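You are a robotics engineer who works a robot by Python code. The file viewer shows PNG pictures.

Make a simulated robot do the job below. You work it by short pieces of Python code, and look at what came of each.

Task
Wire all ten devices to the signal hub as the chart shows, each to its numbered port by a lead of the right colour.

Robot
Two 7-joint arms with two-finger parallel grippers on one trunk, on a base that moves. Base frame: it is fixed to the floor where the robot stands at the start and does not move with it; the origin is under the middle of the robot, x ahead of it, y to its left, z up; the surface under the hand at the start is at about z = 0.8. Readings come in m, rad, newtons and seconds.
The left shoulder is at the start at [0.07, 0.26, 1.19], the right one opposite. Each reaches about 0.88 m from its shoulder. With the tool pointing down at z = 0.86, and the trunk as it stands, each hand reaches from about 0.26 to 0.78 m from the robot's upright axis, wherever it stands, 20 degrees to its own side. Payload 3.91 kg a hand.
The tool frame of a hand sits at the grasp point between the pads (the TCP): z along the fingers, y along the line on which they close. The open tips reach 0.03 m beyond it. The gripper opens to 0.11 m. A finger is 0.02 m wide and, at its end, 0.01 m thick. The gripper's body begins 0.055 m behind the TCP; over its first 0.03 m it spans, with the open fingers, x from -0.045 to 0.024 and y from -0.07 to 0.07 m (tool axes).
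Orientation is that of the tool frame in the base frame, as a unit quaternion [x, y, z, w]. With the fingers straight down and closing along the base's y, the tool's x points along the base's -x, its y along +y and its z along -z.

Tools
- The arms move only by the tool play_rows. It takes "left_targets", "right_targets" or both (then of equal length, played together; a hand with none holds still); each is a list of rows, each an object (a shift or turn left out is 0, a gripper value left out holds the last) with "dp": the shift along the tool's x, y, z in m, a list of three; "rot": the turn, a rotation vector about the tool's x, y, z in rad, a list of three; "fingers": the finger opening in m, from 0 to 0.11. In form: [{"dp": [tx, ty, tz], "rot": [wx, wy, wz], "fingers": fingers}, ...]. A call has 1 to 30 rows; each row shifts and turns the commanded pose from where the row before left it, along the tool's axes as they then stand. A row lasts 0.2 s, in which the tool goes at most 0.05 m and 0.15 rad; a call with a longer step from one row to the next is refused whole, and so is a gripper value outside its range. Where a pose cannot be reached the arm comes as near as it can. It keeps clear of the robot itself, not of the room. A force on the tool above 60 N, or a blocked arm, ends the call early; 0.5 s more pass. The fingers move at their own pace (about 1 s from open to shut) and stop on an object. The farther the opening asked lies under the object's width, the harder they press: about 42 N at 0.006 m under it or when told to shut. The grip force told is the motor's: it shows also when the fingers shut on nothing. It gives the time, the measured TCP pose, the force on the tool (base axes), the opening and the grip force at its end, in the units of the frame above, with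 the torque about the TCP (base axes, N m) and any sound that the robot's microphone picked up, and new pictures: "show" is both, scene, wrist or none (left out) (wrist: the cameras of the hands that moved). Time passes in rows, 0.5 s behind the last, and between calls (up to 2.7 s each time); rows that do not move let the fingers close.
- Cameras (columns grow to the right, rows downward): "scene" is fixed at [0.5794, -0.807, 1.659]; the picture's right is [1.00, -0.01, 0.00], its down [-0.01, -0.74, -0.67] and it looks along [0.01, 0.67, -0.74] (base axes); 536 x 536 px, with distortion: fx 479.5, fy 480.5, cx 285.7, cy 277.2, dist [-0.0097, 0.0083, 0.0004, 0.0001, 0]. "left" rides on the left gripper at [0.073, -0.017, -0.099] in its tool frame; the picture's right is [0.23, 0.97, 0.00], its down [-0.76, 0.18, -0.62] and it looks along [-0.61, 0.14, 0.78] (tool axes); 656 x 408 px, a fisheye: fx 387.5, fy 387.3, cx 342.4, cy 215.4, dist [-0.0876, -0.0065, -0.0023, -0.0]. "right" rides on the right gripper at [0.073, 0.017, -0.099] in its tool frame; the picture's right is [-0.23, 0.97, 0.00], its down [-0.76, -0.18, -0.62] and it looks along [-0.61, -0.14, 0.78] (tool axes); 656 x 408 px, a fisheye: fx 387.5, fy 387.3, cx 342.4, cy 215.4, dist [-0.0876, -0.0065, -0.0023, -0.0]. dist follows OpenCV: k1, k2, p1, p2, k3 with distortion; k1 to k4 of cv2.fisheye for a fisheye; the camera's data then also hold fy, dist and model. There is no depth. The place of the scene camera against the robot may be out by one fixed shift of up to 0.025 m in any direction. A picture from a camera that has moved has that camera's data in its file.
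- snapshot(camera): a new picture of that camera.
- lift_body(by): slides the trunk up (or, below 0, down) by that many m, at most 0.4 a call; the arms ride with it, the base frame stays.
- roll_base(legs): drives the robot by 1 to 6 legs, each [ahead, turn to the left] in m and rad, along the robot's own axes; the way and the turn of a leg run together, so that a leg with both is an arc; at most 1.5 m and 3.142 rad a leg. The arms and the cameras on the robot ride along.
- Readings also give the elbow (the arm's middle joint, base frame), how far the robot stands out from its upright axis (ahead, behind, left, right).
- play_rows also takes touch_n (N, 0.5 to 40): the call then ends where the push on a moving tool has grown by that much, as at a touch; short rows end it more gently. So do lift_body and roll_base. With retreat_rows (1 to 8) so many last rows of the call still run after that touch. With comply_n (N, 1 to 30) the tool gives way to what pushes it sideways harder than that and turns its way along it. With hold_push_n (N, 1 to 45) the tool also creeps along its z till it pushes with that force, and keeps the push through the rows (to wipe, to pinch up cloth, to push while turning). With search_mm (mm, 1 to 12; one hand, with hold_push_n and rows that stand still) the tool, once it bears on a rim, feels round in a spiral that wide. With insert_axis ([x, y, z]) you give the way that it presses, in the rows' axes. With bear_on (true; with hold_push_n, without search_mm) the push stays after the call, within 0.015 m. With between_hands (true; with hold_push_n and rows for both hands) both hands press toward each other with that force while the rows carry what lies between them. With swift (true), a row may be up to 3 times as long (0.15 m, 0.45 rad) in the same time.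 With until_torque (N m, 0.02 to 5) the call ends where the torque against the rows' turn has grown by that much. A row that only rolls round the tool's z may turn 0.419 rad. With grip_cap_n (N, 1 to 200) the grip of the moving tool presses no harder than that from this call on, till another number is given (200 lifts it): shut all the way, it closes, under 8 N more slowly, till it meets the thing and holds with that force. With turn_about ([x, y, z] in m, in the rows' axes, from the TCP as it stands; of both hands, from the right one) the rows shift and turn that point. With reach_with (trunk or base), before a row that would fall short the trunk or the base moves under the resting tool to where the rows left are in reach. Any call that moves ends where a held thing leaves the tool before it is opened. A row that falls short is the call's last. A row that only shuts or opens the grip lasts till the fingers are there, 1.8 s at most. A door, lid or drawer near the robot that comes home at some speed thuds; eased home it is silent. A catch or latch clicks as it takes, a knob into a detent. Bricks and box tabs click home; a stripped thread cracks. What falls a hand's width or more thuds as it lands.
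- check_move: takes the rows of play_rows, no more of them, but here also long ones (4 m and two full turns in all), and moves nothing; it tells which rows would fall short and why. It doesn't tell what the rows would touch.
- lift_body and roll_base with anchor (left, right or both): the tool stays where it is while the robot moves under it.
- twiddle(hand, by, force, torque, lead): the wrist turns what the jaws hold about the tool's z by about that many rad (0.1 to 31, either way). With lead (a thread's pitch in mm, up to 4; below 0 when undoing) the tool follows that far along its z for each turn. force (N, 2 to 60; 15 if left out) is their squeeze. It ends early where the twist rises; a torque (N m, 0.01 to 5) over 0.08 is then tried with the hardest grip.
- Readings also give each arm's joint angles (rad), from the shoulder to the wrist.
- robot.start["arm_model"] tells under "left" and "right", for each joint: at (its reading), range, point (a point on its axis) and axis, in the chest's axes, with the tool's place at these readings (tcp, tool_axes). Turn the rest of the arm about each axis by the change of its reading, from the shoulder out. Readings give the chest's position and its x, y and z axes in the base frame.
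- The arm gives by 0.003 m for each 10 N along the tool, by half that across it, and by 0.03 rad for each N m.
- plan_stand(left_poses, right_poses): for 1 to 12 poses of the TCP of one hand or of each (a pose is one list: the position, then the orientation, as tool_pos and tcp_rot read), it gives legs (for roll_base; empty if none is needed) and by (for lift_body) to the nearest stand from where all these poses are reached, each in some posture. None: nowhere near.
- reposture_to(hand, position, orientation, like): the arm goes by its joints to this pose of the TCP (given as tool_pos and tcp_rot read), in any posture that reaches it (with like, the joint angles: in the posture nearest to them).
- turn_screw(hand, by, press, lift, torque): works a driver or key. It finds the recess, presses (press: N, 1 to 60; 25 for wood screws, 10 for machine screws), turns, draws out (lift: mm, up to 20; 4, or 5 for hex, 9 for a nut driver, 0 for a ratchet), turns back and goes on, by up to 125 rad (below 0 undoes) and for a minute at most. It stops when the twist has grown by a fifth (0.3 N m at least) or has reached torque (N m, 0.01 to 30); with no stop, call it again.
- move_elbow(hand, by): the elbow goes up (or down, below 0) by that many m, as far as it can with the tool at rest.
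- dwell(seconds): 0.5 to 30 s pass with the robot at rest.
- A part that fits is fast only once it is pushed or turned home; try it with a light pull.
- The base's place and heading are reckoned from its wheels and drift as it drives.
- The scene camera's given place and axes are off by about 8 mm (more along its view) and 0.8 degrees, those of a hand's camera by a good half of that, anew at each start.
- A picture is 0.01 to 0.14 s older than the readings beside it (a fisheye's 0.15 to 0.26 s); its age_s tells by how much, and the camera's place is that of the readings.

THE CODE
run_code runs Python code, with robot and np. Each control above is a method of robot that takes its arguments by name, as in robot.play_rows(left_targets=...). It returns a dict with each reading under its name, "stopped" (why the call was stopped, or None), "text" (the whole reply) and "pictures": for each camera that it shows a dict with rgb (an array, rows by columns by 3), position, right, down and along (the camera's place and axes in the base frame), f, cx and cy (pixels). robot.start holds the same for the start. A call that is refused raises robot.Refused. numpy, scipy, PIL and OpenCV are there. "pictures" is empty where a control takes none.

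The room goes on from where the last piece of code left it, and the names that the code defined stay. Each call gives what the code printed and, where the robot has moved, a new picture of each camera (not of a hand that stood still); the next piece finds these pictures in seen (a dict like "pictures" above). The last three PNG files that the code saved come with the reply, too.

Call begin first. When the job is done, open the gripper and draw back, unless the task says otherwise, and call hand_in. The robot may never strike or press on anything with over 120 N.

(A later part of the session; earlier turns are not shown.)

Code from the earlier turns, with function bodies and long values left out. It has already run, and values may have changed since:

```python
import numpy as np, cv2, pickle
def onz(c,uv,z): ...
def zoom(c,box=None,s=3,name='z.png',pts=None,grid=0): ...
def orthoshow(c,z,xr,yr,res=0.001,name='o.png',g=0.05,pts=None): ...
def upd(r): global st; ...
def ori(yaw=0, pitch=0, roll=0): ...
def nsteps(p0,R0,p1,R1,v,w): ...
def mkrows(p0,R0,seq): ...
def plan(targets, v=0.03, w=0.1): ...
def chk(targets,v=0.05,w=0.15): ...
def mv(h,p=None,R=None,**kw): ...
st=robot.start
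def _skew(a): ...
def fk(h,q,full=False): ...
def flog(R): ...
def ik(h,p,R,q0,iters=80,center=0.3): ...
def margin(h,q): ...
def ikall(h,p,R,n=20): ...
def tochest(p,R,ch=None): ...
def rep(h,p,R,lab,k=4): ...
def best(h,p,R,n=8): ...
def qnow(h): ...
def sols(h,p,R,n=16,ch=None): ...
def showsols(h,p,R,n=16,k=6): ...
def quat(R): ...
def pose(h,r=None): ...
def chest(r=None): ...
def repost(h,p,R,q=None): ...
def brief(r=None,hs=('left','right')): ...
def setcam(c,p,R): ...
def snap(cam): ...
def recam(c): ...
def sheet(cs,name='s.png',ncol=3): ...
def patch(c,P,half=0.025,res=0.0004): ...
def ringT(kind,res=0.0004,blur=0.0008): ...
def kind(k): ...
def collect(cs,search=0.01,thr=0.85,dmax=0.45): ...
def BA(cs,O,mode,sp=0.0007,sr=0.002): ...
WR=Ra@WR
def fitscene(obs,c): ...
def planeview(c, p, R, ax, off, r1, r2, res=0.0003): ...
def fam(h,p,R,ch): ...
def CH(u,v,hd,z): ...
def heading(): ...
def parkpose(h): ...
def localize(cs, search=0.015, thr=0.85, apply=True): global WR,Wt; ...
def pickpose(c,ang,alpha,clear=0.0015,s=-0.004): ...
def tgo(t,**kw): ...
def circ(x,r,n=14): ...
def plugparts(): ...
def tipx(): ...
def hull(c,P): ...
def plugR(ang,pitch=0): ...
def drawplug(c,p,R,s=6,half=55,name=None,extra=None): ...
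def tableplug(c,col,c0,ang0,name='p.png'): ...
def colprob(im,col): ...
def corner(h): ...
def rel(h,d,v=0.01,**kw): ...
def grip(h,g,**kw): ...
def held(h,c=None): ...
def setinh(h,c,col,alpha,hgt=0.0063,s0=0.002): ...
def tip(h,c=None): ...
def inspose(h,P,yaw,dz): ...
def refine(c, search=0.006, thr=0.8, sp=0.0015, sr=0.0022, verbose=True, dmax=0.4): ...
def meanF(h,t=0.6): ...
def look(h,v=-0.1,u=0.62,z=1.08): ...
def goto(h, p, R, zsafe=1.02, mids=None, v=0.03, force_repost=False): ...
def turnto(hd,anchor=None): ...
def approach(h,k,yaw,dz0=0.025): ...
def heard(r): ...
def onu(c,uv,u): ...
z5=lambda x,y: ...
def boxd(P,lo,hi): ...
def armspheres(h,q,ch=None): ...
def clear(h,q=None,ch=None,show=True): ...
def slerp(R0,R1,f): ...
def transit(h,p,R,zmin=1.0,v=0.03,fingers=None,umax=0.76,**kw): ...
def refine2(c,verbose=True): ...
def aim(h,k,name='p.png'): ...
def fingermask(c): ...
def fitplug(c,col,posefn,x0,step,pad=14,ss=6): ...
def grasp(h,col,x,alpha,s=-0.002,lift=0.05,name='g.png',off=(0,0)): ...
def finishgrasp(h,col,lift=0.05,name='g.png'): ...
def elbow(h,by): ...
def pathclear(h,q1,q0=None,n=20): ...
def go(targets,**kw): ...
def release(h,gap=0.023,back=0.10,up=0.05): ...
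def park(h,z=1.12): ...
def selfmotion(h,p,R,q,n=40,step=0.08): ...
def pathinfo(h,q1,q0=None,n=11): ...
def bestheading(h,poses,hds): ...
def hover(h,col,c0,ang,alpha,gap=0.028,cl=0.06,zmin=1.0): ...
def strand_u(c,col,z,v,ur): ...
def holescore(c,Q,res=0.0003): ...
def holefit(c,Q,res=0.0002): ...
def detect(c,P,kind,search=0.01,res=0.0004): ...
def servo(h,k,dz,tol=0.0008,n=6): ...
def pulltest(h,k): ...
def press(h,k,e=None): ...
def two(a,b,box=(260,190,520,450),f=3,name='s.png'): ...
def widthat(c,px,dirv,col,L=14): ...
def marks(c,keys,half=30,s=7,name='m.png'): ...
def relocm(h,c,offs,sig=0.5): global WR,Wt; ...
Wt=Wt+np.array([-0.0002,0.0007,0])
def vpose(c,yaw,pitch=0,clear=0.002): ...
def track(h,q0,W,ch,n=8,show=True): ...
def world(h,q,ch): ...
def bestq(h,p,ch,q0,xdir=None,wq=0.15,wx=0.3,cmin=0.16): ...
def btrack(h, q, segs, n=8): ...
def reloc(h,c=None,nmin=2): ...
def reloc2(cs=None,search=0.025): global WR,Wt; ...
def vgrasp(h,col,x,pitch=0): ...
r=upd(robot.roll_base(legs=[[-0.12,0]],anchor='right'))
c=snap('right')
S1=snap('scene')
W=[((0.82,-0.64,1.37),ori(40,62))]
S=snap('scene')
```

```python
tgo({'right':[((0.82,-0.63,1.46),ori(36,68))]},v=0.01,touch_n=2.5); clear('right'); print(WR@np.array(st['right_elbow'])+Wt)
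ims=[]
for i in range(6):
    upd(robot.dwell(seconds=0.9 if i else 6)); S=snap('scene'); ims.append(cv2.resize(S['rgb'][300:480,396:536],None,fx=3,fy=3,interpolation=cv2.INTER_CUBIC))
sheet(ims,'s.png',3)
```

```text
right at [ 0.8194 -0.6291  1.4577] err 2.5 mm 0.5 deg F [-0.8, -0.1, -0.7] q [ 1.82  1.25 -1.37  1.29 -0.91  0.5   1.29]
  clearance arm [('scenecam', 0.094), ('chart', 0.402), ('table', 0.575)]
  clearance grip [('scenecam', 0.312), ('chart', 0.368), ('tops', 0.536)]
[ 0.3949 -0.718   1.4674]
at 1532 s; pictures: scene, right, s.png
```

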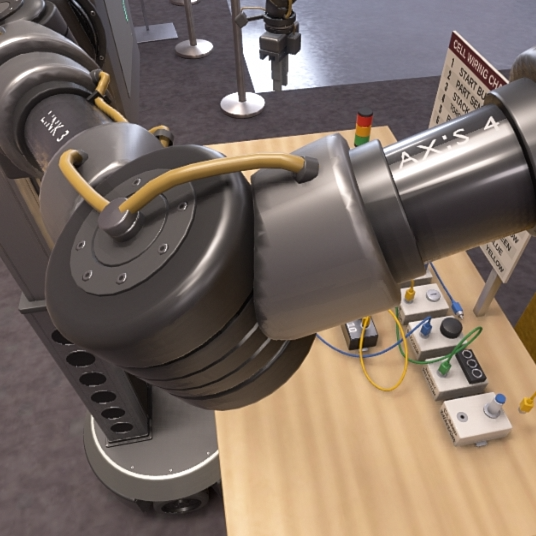

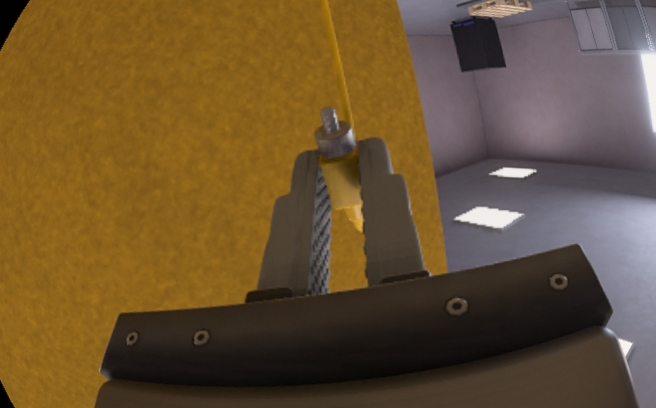

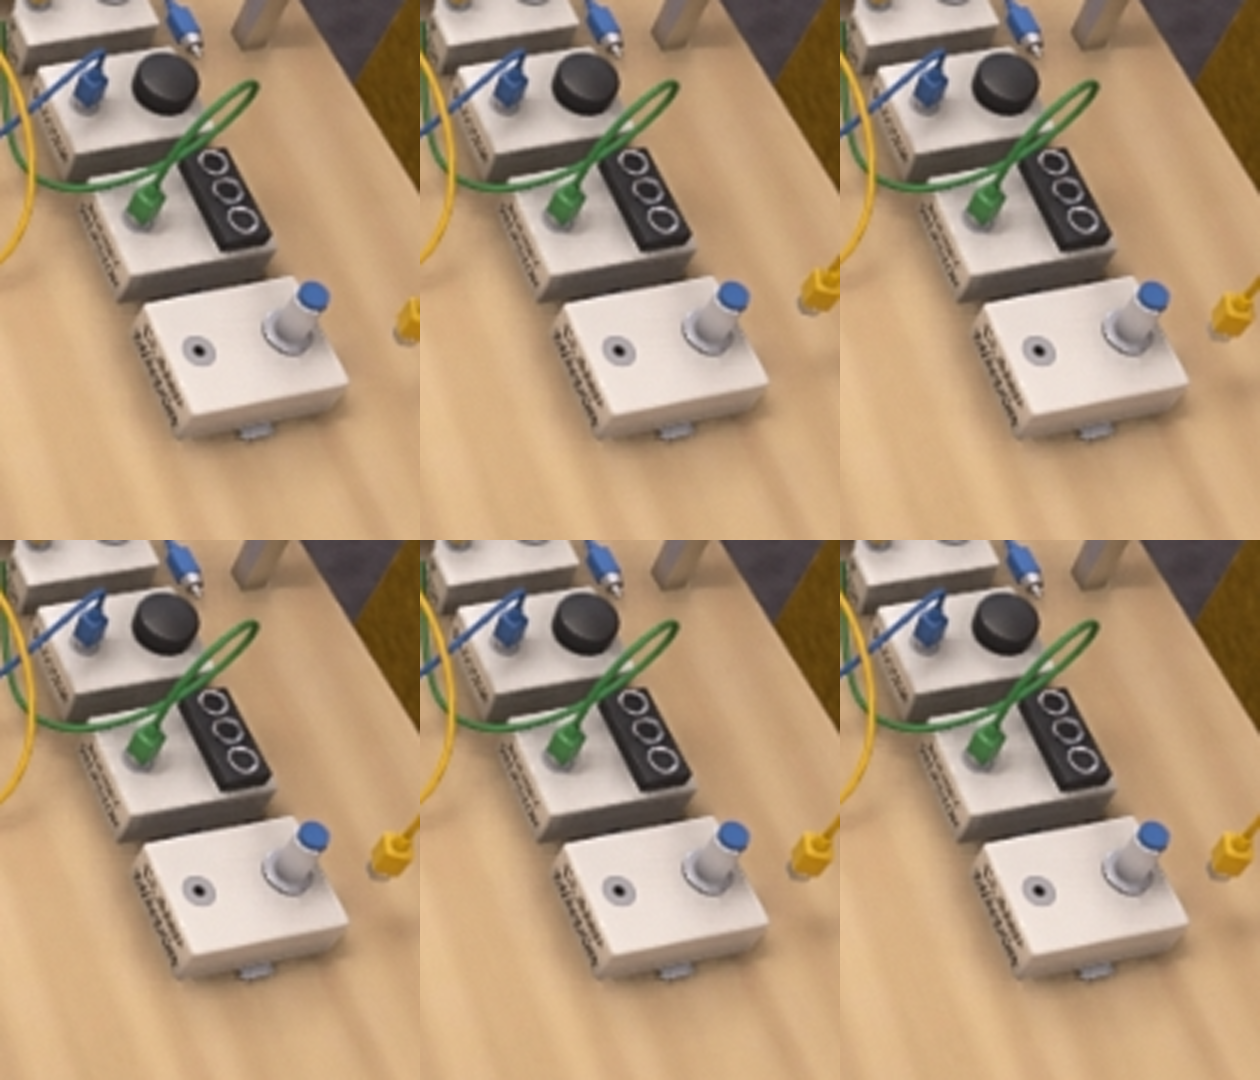

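```python
elbow('right',-0.10); clear('right'); print(WR@np.array(st['right_elbow'])+Wt, qnow('right'))
cp=chest()[0]; B=(cp[0],cp[1],heading(),cp[2]); Bm=(0.0,cp[1],heading(),cp[2]); B3=(-0.20,cp[1],heading(),cp[2])
q=btrack('right',qnow('right'),[(B,pose('right')),(B,((0.81,-0.645,1.49),ori(10,72))),(Bm,((0.63,-0.645,1.49),ori(10,72))),(Bm,((0.60,-0.60,1.49),ori(15,72))),(B3,((0.40,-0.60,1.49),ori(15,72))),
   (B3,((0.42,-0.35,1.47),ori(35,70))),(B3,((0.42,-0.10,1.45),ori(50,65))),(B3,((0.43,-0.12,1.38),ori(55,62))),(B3,((0.45,-0.25,1.22),ori(65,45))),(B3,((0.46,-0.42,1.05),ori(80,20)))])
```

```text
elbow [ 0.4444 -0.6983  1.4205] [ 1.46  1.09 -0.57  1.13 -1.37  0.23  1.02] None
  clearance arm [('scenecam', 0.113), ('chart', 0.403), ('table', 0.536)]
  clearance grip [('scenecam', 0.313), ('chart', 0.368), ('tops', 0.536)]
[ 0.4444 -0.6983  1.4205] [ 1.459  1.094 -0.574  1.126 -1.374  0.23   1.021]
[ 0.1822 -0.1083  0.1765  1.4162] [ 0.81 -0.64  1.49] m 0.31 e 0.000 [ 1.54  1.3  -0.89  1.62 -0.97 -0.12  1.63] cl [0.1 0.3] elbow [ 0.38 -0.73  1.43]
[ 0.     -0.1083  0.1765  1.4162] [ 0.63 -0.64  1.49] m 0.50 e 0.000 [ 1.54  1.3  -0.89  1.61 -0.97 -0.12  1.62] cl [0.07 0.16] elbow [ 0.2  -0.73  1.43]
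[ 0.     -0.1083  0.1765  1.4162] [ 0.6  -0.6   1.49] m 0.49 e 0.000 [ 1.52  1.34 -0.87  1.78 -0.98 -0.09  1.73] cl [0.07 0.16] elbow [ 0.18 -0.73  1.43]
[-0.2    -0.1083  0.1765  1.4162] [ 0.4  -0.6   1.49] m 0.49 e 0.000 [ 1.52  1.34 -0.87  1.78 -0.98 -0.09  1.73] cl [0.1  0.16] elbow [-0.02 -0.73  1.43]
[-0.2    -0.1083  0.1765  1.4162] [ 0.42 -0.35  1.47] m 0.47 e 0.000 [ 1.59  0.96 -0.98  1.96 -0.99 -0.22  1.91] cl [0.2  0.19] elbow [ 0.11 -0.66  1.44]
[-0.2    -0.1083  0.1765  1.4162] [ 0.42 -0.1   1.45] m 0.47 e 0.000 [ 1.68  0.42 -1.16  1.77 -0.97 -0.32  1.95] cl [0.26 0.42] elbow [ 0.22 -0.5   1.47]
[-0.2    -0.1083  0.1765  1.4162] [ 0.43 -0.12  1.38] m 0.51 e 0.000 [ 1.56  0.49 -1.2   1.75 -0.88 -0.23  1.76] cl [0.31 0.5 ] elbow [ 0.22 -0.52  1.42]
[-0.2    -0.1083  0.1765  1.4162] [ 0.45 -0.25  1.22] m 0.52 e 0.000 [ 1.45  0.65 -1.36  1.52 -0.95  0.11  1.31] cl [0.3  0.41] elbow [ 0.19 -0.57  1.38]
[-0.2    -0.1083  0.1765  1.4162] [ 0.46 -0.42  1.05] m 0.45 e 0.000 [ 1.48  0.52 -1.91  0.9  -1.    0.45  0.67] cl [0.3  0.29] elbow [ 0.21 -0.53  1.38]
at 1534 s; pictures: scene
```

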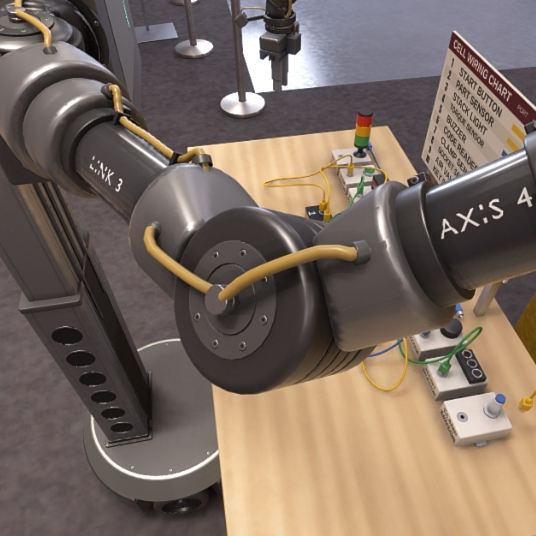

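```python
W=[((0.81,-0.645,1.49),ori(8,82))]; print(chk({'right':W}))
tgo({'right':W},v=0.006,w=0.03,touch_n=2.5); clear('right'); upd(robot.dwell(seconds=2)); S1=snap('scene')
cp=chest()[0]; print(min(clear('right',None,CH(cp[0]-d,cp[1],heading(),cp[2]),False)[0] for d in np.arange(0,0.4,0.03)))
zoom(S1,(356,280,536,480),4,'z.png')
```

```text
every row is in reach
right at [ 0.8133 -0.6461  1.4904] err 3.5 mm 0.4 deg F [0.6, -0.2, -0.3] q [ 1.05  1.27 -0.37  1.71 -0.84 -0.25  1.54]
  clearance arm [('scenecam', 0.119), ('chart', 0.399), ('table', 0.492)]
  clearance grip [('scenecam', 0.304), ('chart', 0.357), ('tops', 0.528)]
0.08629897941772366
at 1543 s; pictures: scene, right, z.png
```

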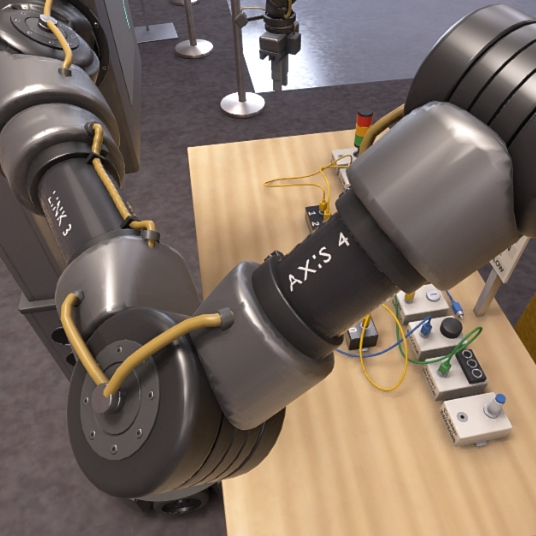

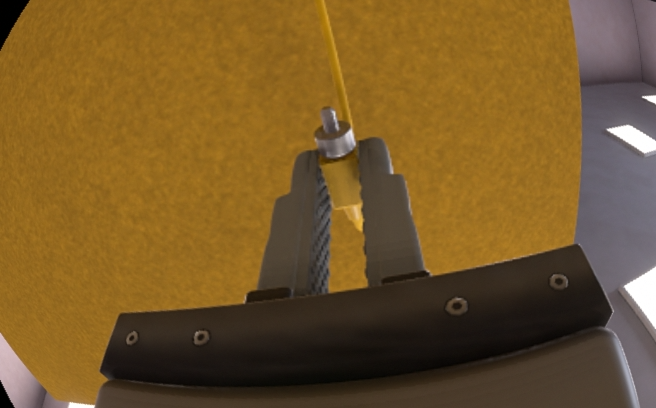

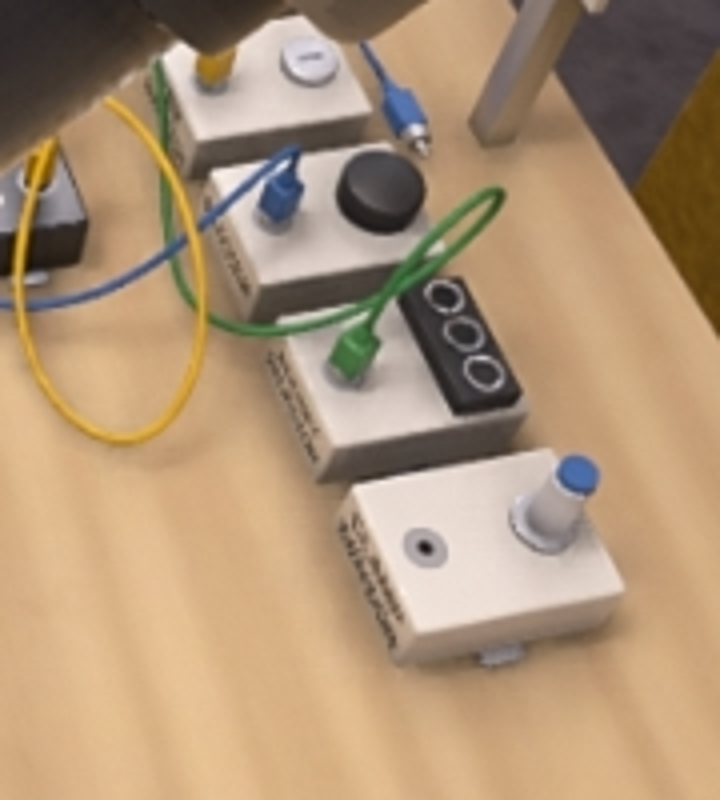

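```python
r=upd(robot.roll_base(legs=[[-0.17,0]],touch_n=4)); print(r['stopped'],chest()[0]); clear('right'); S1=snap('scene')
tgo({'right':[(pose('right')[0]+[0,0.04,0],ori(15,80))]},v=0.008,w=0.03,touch_n=2.5)
r=upd(robot.roll_base(legs=[[-0.21,0]],touch_n=4)); print(r['stopped'],chest()[0]); clear('right'); brief(hs=('right',))
S=snap('scene'); sheet([S1,S],'s.png',2); cl=snap('left')
```

```text
None [ 0.0135 -0.1095  1.4141]
  clearance arm [('scenecam', 0.085), ('chart', 0.507), ('table', 0.51)]
  clearance grip [('scenecam', 0.171), ('chart', 0.467), ('table', 0.592)]
right at [ 0.6421 -0.6066  1.4912] err 1.4 mm 0.4 deg F [0.1, -0.8, -0.8] q [ 1.13  1.22 -0.39  1.71 -0.95 -0.17  1.55]
None [-0.1915 -0.11    1.4144]
  clearance arm [('scenecam', 0.165), ('table', 0.581), ('chart', 0.655)]
  clearance grip [('scenecam', 0.162), ('table', 0.6), ('chart', 0.63)]
right p [ 0.4394 -0.6037  1.4903] F [-0.3 -0.9  0. ] T [-0.02, 0.02, 0.0] gap 0.0132 42.2 q [ 1.12  1.22 -0.39  1.71 -0.94 -0.17  1.55]
at 1558 s; pictures: scene, right, left, s.png
```

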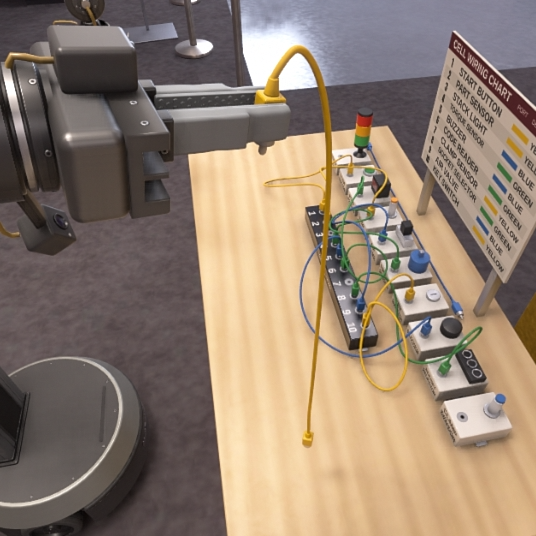

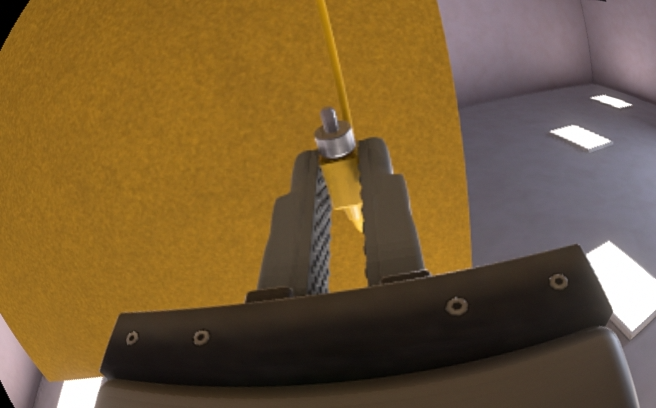

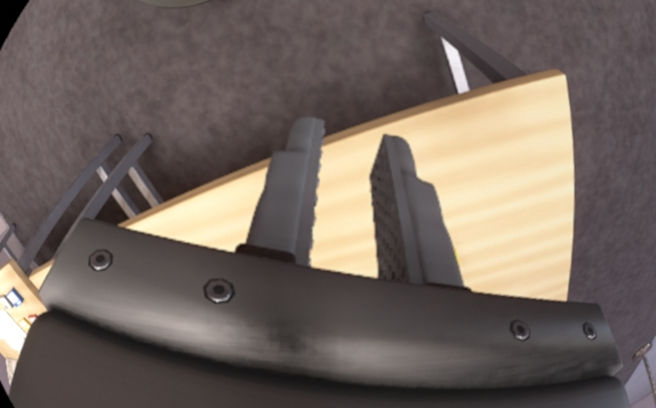

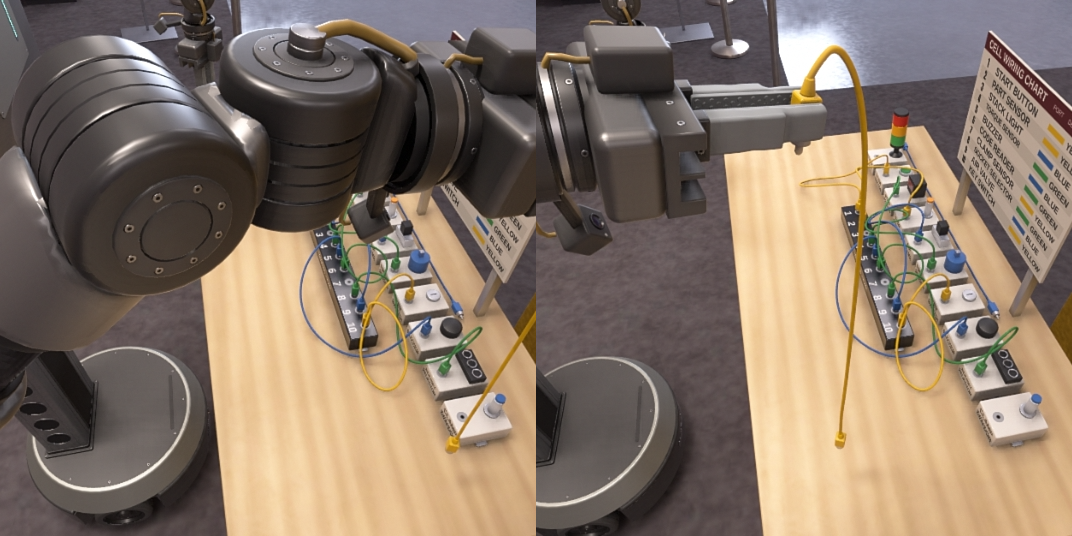

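```python
W=[((0.44,-0.35,1.48),ori(30,75)),((0.445,0.02,1.46),ori(50,68))]; print(chk({'right':W}))
tgo({'right':W},v=0.012,w=0.04,touch_n=2.5); upd(robot.dwell(seconds=3)); clear('right'); S1=snap('scene')
tgo({'right':[((0.445,0.02,1.42),ori(52,66))]},v=0.006,touch_n=2.5); upd(robot.dwell(seconds=1)); S=snap('scene'); two(S1,S,box=(130,20,390,280)); cl=snap('left')
```

```text
every row is in reach
right at [0.4438 0.02   1.461 ] err 1.6 mm 0.4 deg F [0.1, 0.9, -0.3] q [ 1.5   0.05 -0.88  1.5  -1.06 -0.6   1.69]
  clearance arm [('scenecam', 0.436), ('table', 0.541), ('chart', 0.562)]
  clearance grip [('chart', 0.517), ('table', 0.596), ('hub', 0.627)]
right at [0.4452 0.0196 1.4204] err 0.6 mm 0.6 deg F [0.1, -0.1, -0.8] q [ 1.44  0.06 -0.9   1.49 -1.04 -0.56  1.63]
at 1593 s; pictures: scene, right, s.png
```

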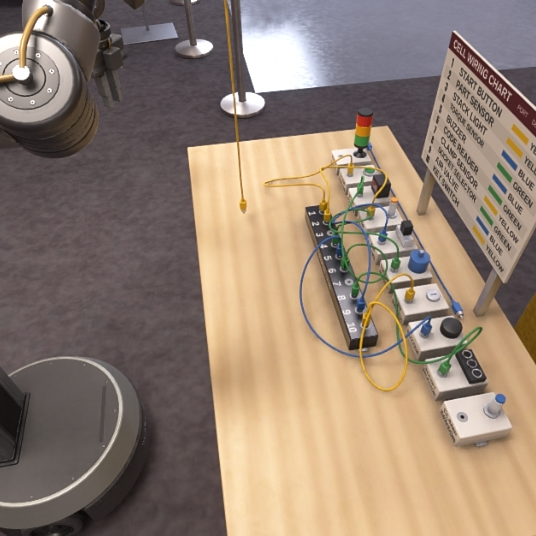

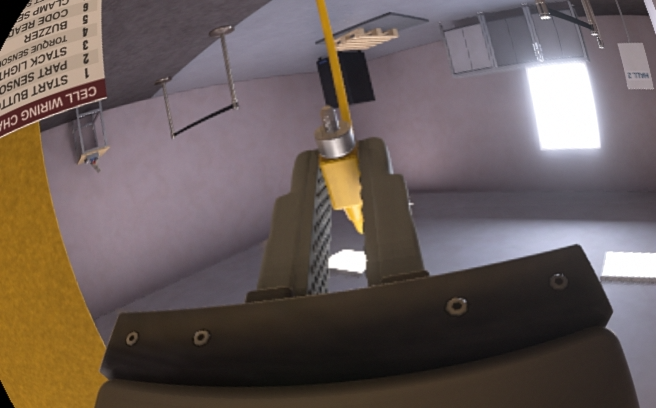

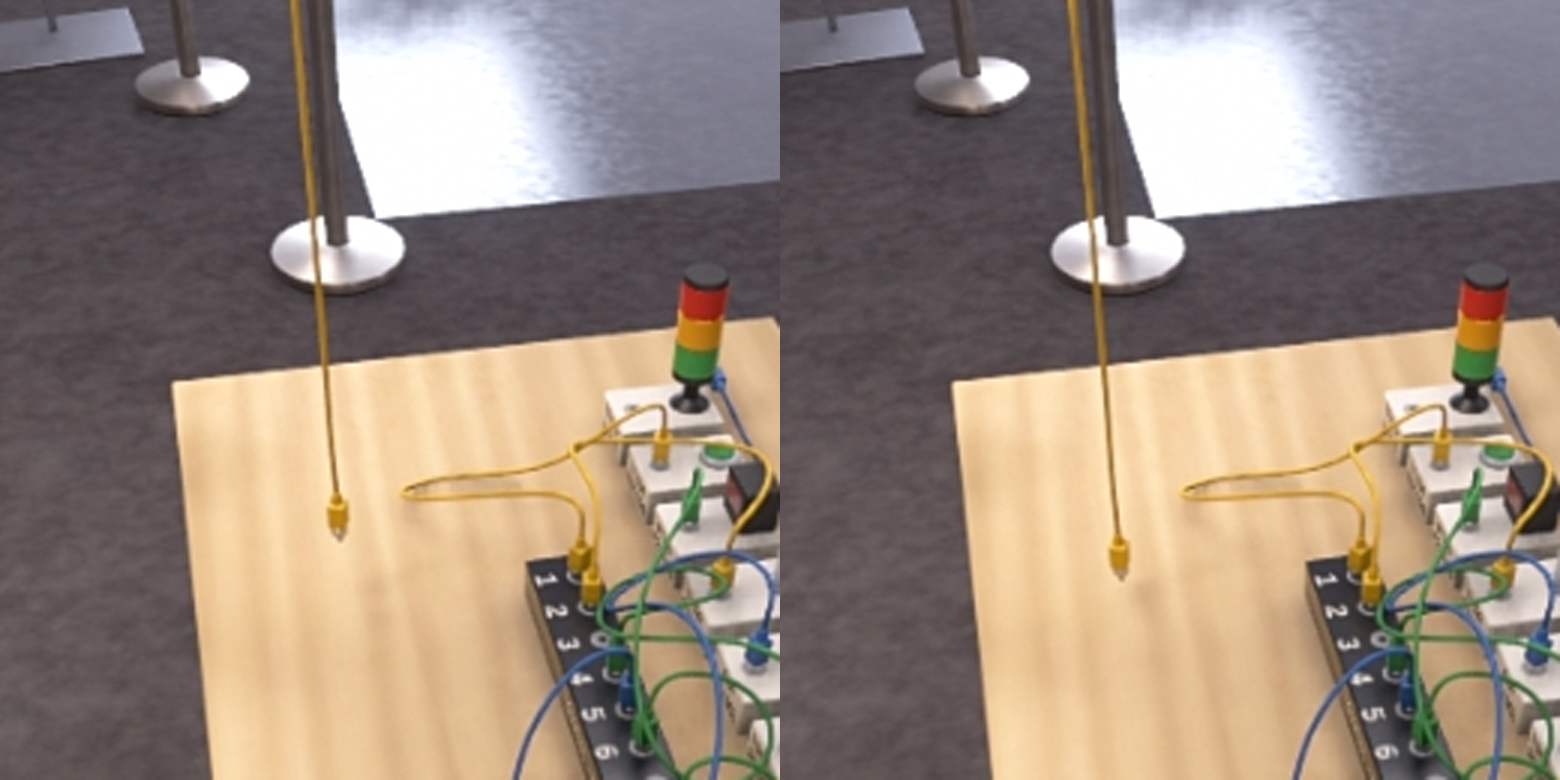

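```python
W=[((0.445,0.015,1.392),ori(54,64)),((0.45,-0.05,1.355),ori(58,58)),((0.455,-0.15,1.29),ori(65,48))]; print(chk({'right':W}))
tgo({'right':W},v=0.008,w=0.04,touch_n=2.5); S1=snap('scene')
W=[((0.47,-0.32,1.14),ori(78,28))]; tgo({'right':W},v=0.012,w=0.05,touch_n=2.5)
S=snap('scene'); two(S1,S,box=(150,120,410,380))
```

```text
every row is in reach
right at [ 0.4562 -0.1494  1.2922] err 2.6 mm 0.4 deg F [0.7, -0.2, 0.0] q [ 1.34  0.38 -0.91  1.46 -1.27 -0.16  1.33]
right at [ 0.4714 -0.3211  1.1395] err 1.9 mm 0.3 deg F [0.3, -0.7, 0.3] q [ 1.42  0.51 -1.39  1.05 -1.27  0.2   0.75]
at 1612 s; pictures: scene, right, s.png
```

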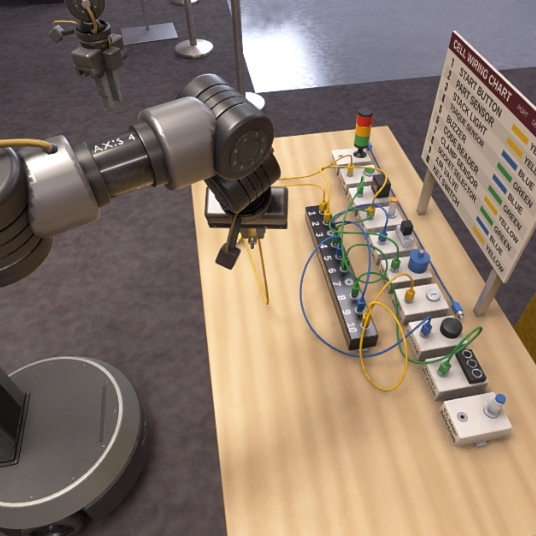

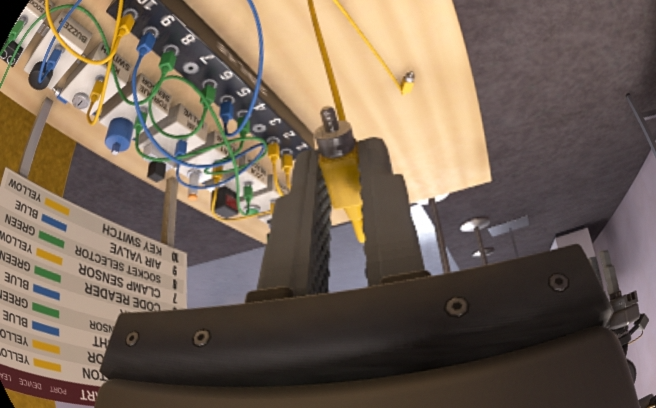

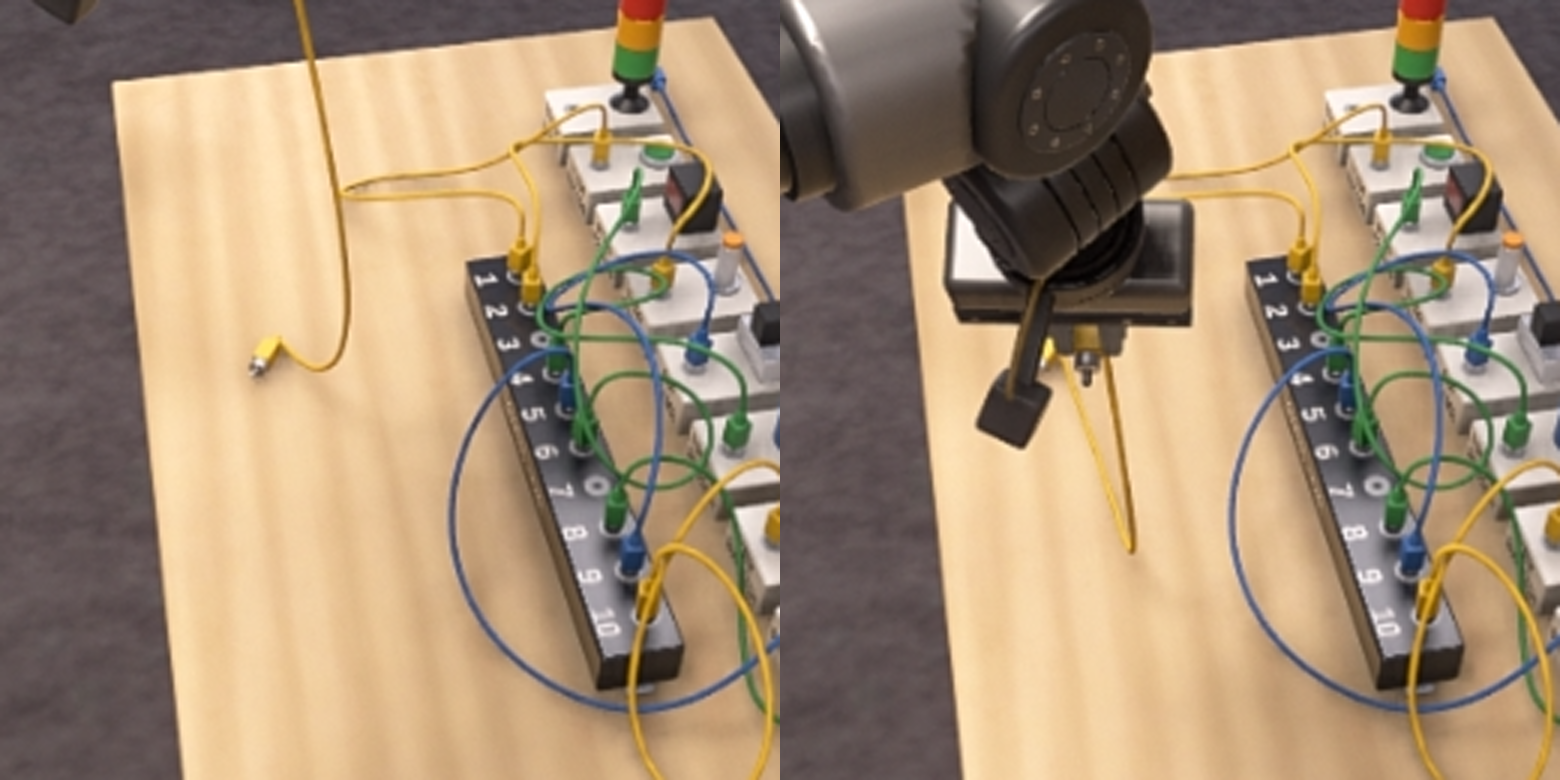

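```python
c=snap('right'); zoom(c,(370,45,450,125),10,'z.png'); zoom(S1,(215,215,285,265),14,'z2.png'); print(onz(c,[[408,82]],0.807),onz(S1,[[238,238]],0.807))
```

```text
[[0.4638 0.0007 0.807 ]] [[0.4575 0.0024 0.807 ]]
at 1612 s; pictures: z.png, z2.png
```

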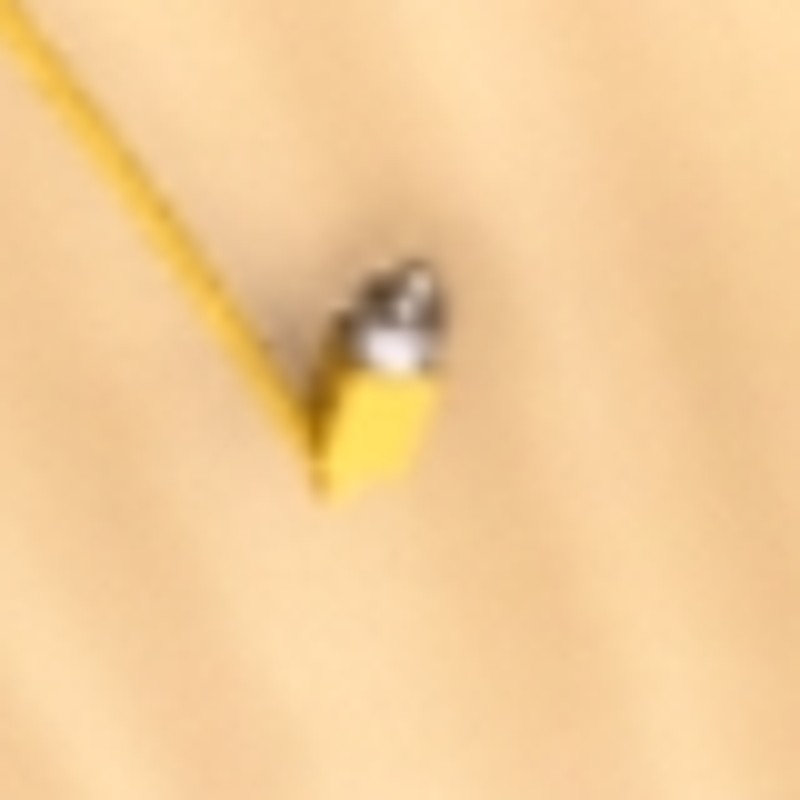

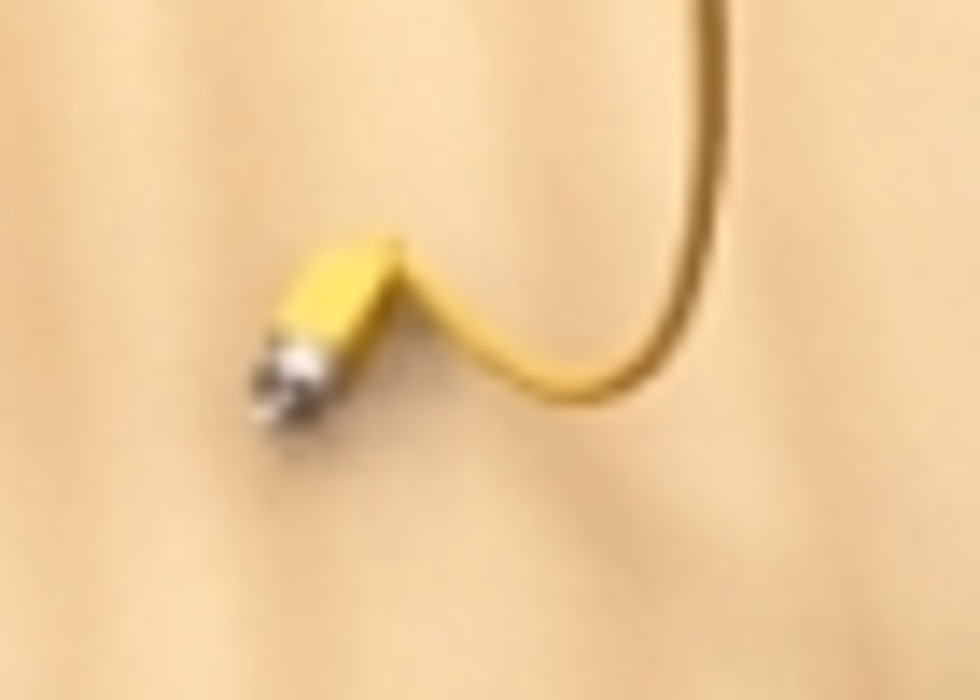

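```python
r=upd(robot.roll_base(legs=[[0.16,0]],anchor='right')); print(r['stopped'],chest()[0]); brief(hs=('right',))
W=[((0.475,-0.50,1.08),ori(85,12)),((0.48,-0.62,1.04),ori(90,5))]; print(chk({'right':W}))
tgo({'right':W},v=0.012,w=0.05,touch_n=2.5); clear('right')
c=snap('right'); S=snap('scene'); zoom(S,(180,190,320,330),6,'z.png'); zoom(c,None,2,'r.png')
```

```text
None [-0.0358 -0.1092  1.428 ]
right p [ 0.4667 -0.3211  1.1389] F [-0.  -0.1 -0.5] T [0.01, 0.03, 0.01] gap 0.0132 41.9 q [ 1.24  0.84 -1.25  1.92 -1.25 -0.02  1.23]
every row is in reach
right at [ 0.4801 -0.6206  1.0408] err 1.0 mm 0.3 deg F [-0.6, 0.3, -0.5] q [ 1.42  1.02 -1.75  1.3  -1.23  0.08  0.3 ]
  clearance arm [('scenecam', 0.211), ('table', 0.311), ('devs', 0.385)]
  clearance grip [('table', 0.292), ('devs', 0.344), ('tops', 0.358)]
at 1629 s; pictures: scene, right, left, z.png, r.png
```

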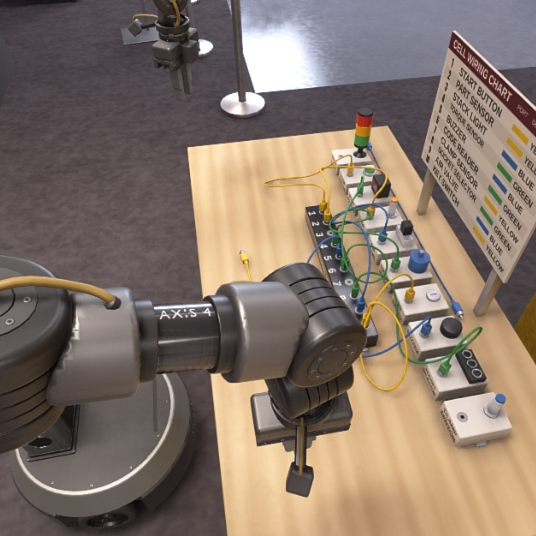

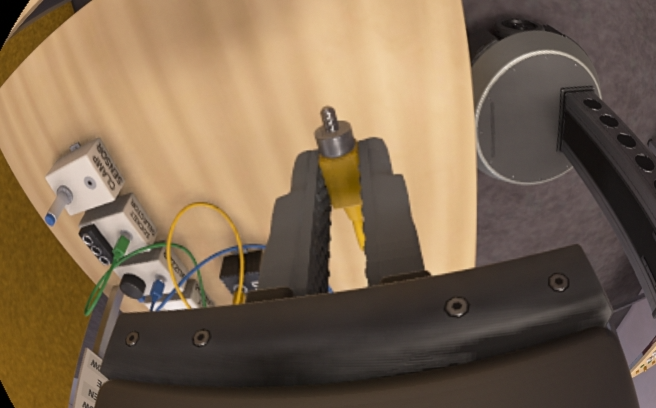

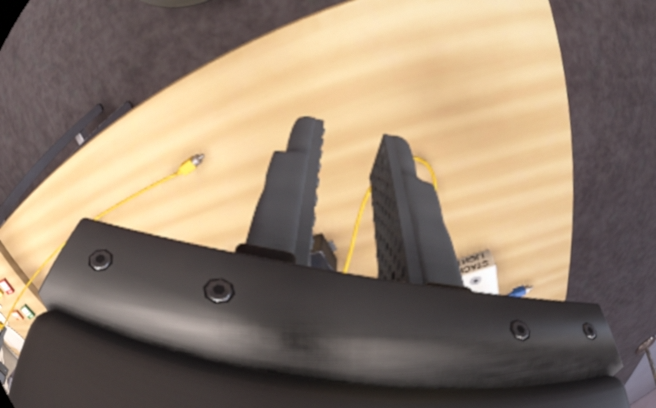

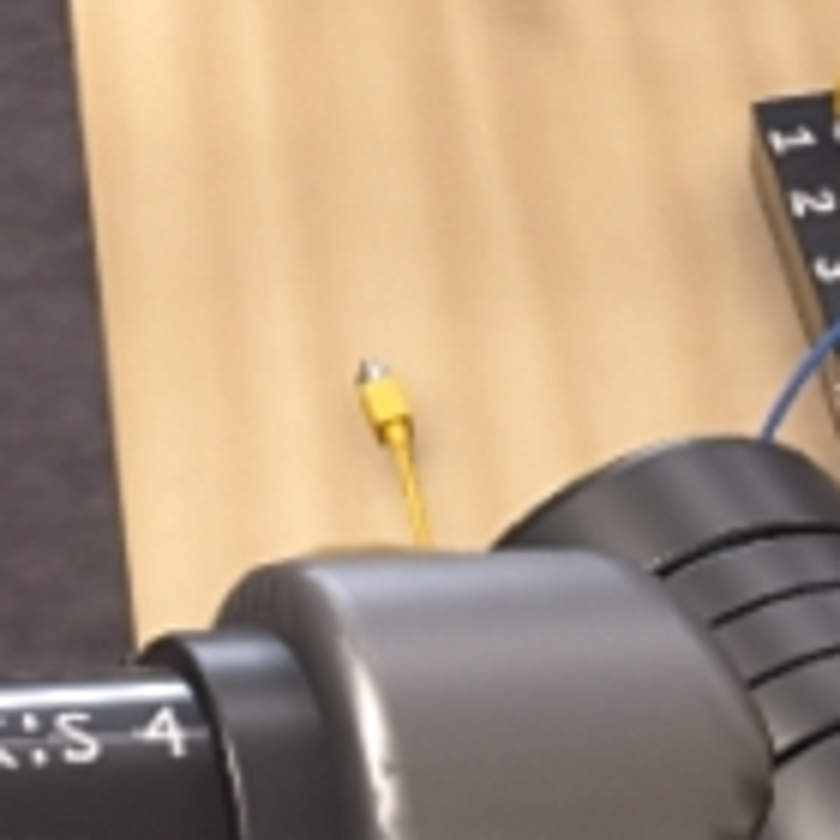

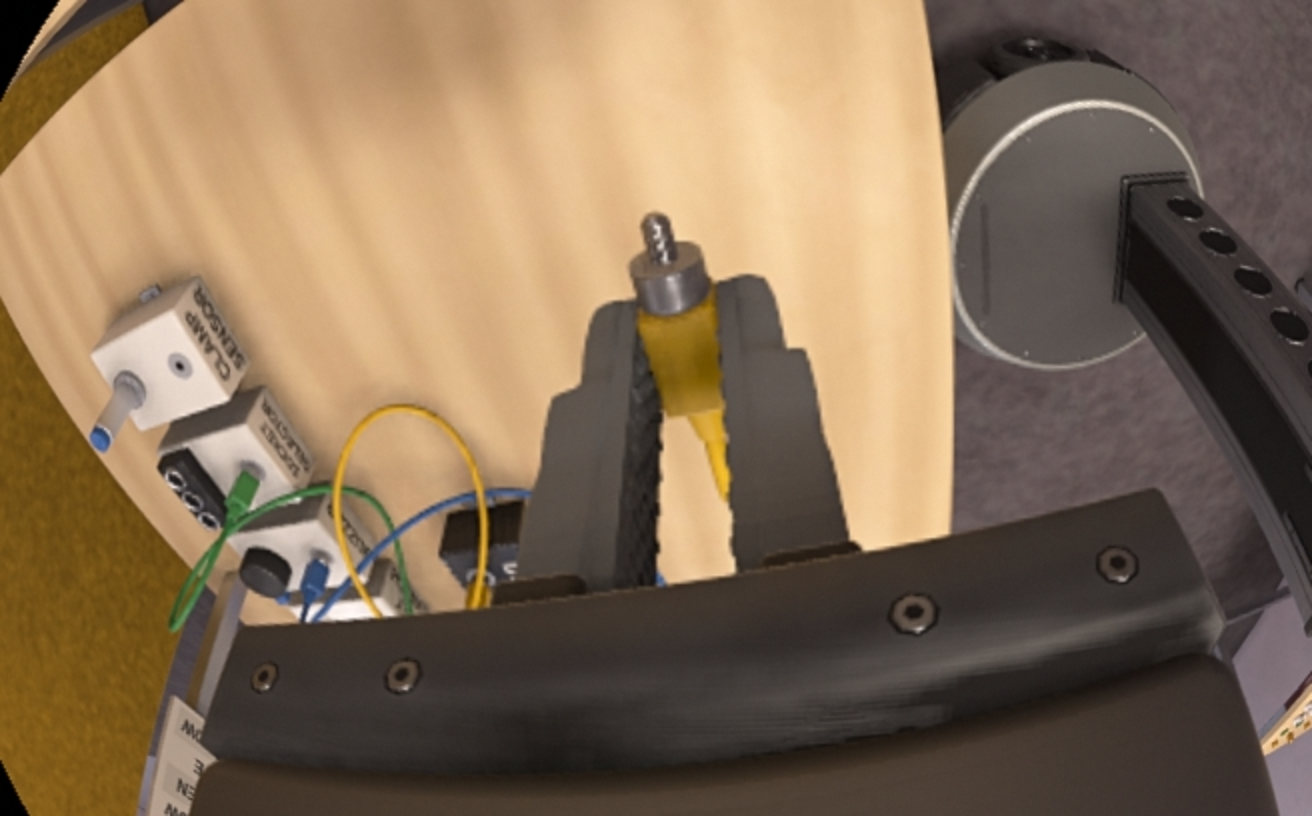

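```python
import inspect
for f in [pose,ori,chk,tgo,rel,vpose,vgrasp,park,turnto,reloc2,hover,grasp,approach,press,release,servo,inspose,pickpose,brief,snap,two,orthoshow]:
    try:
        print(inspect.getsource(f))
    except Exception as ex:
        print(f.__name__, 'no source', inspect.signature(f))
brief()
print(chest(),heading())
```

```text
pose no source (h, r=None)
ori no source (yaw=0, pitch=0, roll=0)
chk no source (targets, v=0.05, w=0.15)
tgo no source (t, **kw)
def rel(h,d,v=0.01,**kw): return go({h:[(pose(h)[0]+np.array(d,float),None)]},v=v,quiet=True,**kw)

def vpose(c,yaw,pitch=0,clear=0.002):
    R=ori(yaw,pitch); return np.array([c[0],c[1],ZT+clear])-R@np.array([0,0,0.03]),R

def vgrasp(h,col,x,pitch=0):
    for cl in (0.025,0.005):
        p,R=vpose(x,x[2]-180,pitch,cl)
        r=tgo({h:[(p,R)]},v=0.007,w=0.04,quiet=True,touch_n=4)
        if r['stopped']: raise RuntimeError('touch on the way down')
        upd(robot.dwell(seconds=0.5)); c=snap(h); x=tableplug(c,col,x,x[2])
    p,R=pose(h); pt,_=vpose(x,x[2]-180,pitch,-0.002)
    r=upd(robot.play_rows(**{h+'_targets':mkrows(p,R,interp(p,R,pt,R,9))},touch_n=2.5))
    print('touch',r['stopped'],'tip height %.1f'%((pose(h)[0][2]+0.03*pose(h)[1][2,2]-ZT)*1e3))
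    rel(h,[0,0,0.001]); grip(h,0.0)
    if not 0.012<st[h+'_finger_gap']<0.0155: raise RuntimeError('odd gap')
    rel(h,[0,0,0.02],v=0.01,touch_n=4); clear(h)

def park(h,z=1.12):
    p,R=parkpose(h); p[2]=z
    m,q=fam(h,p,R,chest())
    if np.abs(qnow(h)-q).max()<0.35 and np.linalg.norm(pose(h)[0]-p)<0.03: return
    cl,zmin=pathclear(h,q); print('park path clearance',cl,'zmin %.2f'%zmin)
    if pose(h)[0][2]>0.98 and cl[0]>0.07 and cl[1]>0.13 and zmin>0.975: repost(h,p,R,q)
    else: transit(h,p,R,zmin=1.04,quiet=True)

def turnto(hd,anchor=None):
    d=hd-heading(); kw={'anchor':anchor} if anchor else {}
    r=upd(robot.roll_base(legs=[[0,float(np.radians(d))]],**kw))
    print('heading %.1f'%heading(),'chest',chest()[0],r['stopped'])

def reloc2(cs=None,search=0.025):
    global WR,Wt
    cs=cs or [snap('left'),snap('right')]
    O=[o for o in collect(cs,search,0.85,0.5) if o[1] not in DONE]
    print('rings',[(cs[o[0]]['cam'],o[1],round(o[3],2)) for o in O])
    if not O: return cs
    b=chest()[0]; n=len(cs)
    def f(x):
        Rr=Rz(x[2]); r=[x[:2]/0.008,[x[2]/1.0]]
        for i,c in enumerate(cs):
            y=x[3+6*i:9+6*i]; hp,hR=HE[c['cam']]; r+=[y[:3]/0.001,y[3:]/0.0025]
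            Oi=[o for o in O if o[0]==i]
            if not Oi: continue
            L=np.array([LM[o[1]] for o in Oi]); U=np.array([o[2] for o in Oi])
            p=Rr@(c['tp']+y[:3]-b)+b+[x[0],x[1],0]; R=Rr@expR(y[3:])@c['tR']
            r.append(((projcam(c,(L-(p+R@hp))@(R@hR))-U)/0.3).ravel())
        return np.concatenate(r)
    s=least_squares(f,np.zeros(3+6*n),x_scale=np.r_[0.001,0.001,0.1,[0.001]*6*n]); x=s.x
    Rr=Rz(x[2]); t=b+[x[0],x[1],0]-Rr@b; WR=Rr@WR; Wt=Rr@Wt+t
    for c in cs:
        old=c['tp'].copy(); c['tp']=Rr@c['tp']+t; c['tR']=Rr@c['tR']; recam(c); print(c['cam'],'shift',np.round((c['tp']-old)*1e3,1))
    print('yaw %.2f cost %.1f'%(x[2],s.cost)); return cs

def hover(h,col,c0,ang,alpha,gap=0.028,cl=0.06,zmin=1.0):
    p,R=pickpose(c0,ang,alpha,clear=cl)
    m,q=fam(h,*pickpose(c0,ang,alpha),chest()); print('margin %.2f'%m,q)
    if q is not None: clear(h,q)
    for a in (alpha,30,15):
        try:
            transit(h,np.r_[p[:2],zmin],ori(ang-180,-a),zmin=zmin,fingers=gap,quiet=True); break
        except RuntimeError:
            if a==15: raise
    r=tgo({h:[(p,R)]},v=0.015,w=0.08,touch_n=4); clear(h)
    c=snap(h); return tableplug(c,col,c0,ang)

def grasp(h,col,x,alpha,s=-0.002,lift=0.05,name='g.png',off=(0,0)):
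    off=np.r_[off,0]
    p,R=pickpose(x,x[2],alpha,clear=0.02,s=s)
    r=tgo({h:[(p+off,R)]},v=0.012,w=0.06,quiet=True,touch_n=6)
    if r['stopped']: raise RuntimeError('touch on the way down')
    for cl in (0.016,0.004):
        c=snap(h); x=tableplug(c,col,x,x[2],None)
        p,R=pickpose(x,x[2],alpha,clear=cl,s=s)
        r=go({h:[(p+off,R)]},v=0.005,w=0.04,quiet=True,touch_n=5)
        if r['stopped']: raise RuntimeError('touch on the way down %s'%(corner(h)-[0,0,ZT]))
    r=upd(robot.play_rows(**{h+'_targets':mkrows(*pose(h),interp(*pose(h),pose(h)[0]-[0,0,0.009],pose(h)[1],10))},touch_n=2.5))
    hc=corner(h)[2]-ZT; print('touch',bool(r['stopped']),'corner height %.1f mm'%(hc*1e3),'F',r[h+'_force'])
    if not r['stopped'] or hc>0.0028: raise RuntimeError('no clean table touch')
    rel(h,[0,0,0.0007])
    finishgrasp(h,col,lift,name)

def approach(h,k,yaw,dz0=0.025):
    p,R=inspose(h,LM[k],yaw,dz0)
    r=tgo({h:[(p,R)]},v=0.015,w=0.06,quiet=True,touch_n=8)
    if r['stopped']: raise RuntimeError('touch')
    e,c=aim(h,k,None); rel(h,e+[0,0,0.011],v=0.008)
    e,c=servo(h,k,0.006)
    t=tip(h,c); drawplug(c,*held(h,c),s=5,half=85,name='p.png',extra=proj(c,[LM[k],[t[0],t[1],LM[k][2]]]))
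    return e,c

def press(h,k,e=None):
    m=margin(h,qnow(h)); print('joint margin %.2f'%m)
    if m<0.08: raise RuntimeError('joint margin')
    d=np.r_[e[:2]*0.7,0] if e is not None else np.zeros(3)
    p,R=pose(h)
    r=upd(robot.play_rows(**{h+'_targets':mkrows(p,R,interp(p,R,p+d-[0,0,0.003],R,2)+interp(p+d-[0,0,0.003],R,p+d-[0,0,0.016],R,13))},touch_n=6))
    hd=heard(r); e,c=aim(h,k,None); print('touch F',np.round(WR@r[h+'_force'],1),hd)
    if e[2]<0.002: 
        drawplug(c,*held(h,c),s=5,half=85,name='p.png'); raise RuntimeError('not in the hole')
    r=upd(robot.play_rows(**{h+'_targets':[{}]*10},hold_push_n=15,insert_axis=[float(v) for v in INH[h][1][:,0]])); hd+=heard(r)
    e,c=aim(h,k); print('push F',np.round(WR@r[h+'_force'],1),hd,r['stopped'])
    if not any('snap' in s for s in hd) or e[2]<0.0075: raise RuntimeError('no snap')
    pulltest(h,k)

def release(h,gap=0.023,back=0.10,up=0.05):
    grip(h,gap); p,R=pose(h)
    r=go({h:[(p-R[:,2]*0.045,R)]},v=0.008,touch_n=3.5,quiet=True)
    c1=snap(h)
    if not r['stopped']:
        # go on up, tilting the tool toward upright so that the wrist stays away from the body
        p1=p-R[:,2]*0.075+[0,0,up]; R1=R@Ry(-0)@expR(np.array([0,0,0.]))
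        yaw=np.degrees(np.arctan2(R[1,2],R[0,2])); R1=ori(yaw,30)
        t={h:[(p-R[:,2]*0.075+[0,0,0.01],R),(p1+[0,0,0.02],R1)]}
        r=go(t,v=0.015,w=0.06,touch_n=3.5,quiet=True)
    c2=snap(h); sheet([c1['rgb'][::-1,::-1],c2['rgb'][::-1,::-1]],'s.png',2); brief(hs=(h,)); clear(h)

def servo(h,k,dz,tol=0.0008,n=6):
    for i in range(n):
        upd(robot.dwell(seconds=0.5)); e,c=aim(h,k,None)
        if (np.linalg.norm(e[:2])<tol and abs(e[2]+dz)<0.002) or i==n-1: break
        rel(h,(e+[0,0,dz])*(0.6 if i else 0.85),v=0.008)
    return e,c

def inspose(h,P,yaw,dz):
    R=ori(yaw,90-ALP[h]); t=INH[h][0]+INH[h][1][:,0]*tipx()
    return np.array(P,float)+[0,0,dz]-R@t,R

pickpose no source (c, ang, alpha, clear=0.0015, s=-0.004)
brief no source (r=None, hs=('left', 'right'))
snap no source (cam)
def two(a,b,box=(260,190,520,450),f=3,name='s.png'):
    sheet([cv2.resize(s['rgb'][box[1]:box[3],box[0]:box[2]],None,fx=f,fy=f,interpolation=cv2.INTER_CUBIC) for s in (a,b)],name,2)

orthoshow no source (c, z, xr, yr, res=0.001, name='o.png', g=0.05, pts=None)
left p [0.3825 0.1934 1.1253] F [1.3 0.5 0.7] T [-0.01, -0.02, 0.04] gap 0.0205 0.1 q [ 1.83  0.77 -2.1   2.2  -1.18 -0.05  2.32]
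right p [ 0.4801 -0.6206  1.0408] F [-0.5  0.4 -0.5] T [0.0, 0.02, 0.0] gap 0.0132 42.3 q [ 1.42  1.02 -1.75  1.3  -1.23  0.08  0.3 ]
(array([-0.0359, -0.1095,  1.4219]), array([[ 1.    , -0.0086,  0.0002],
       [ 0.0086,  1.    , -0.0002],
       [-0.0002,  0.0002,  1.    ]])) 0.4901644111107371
at 1629 s; pictures: none, as the robot has not moved
```

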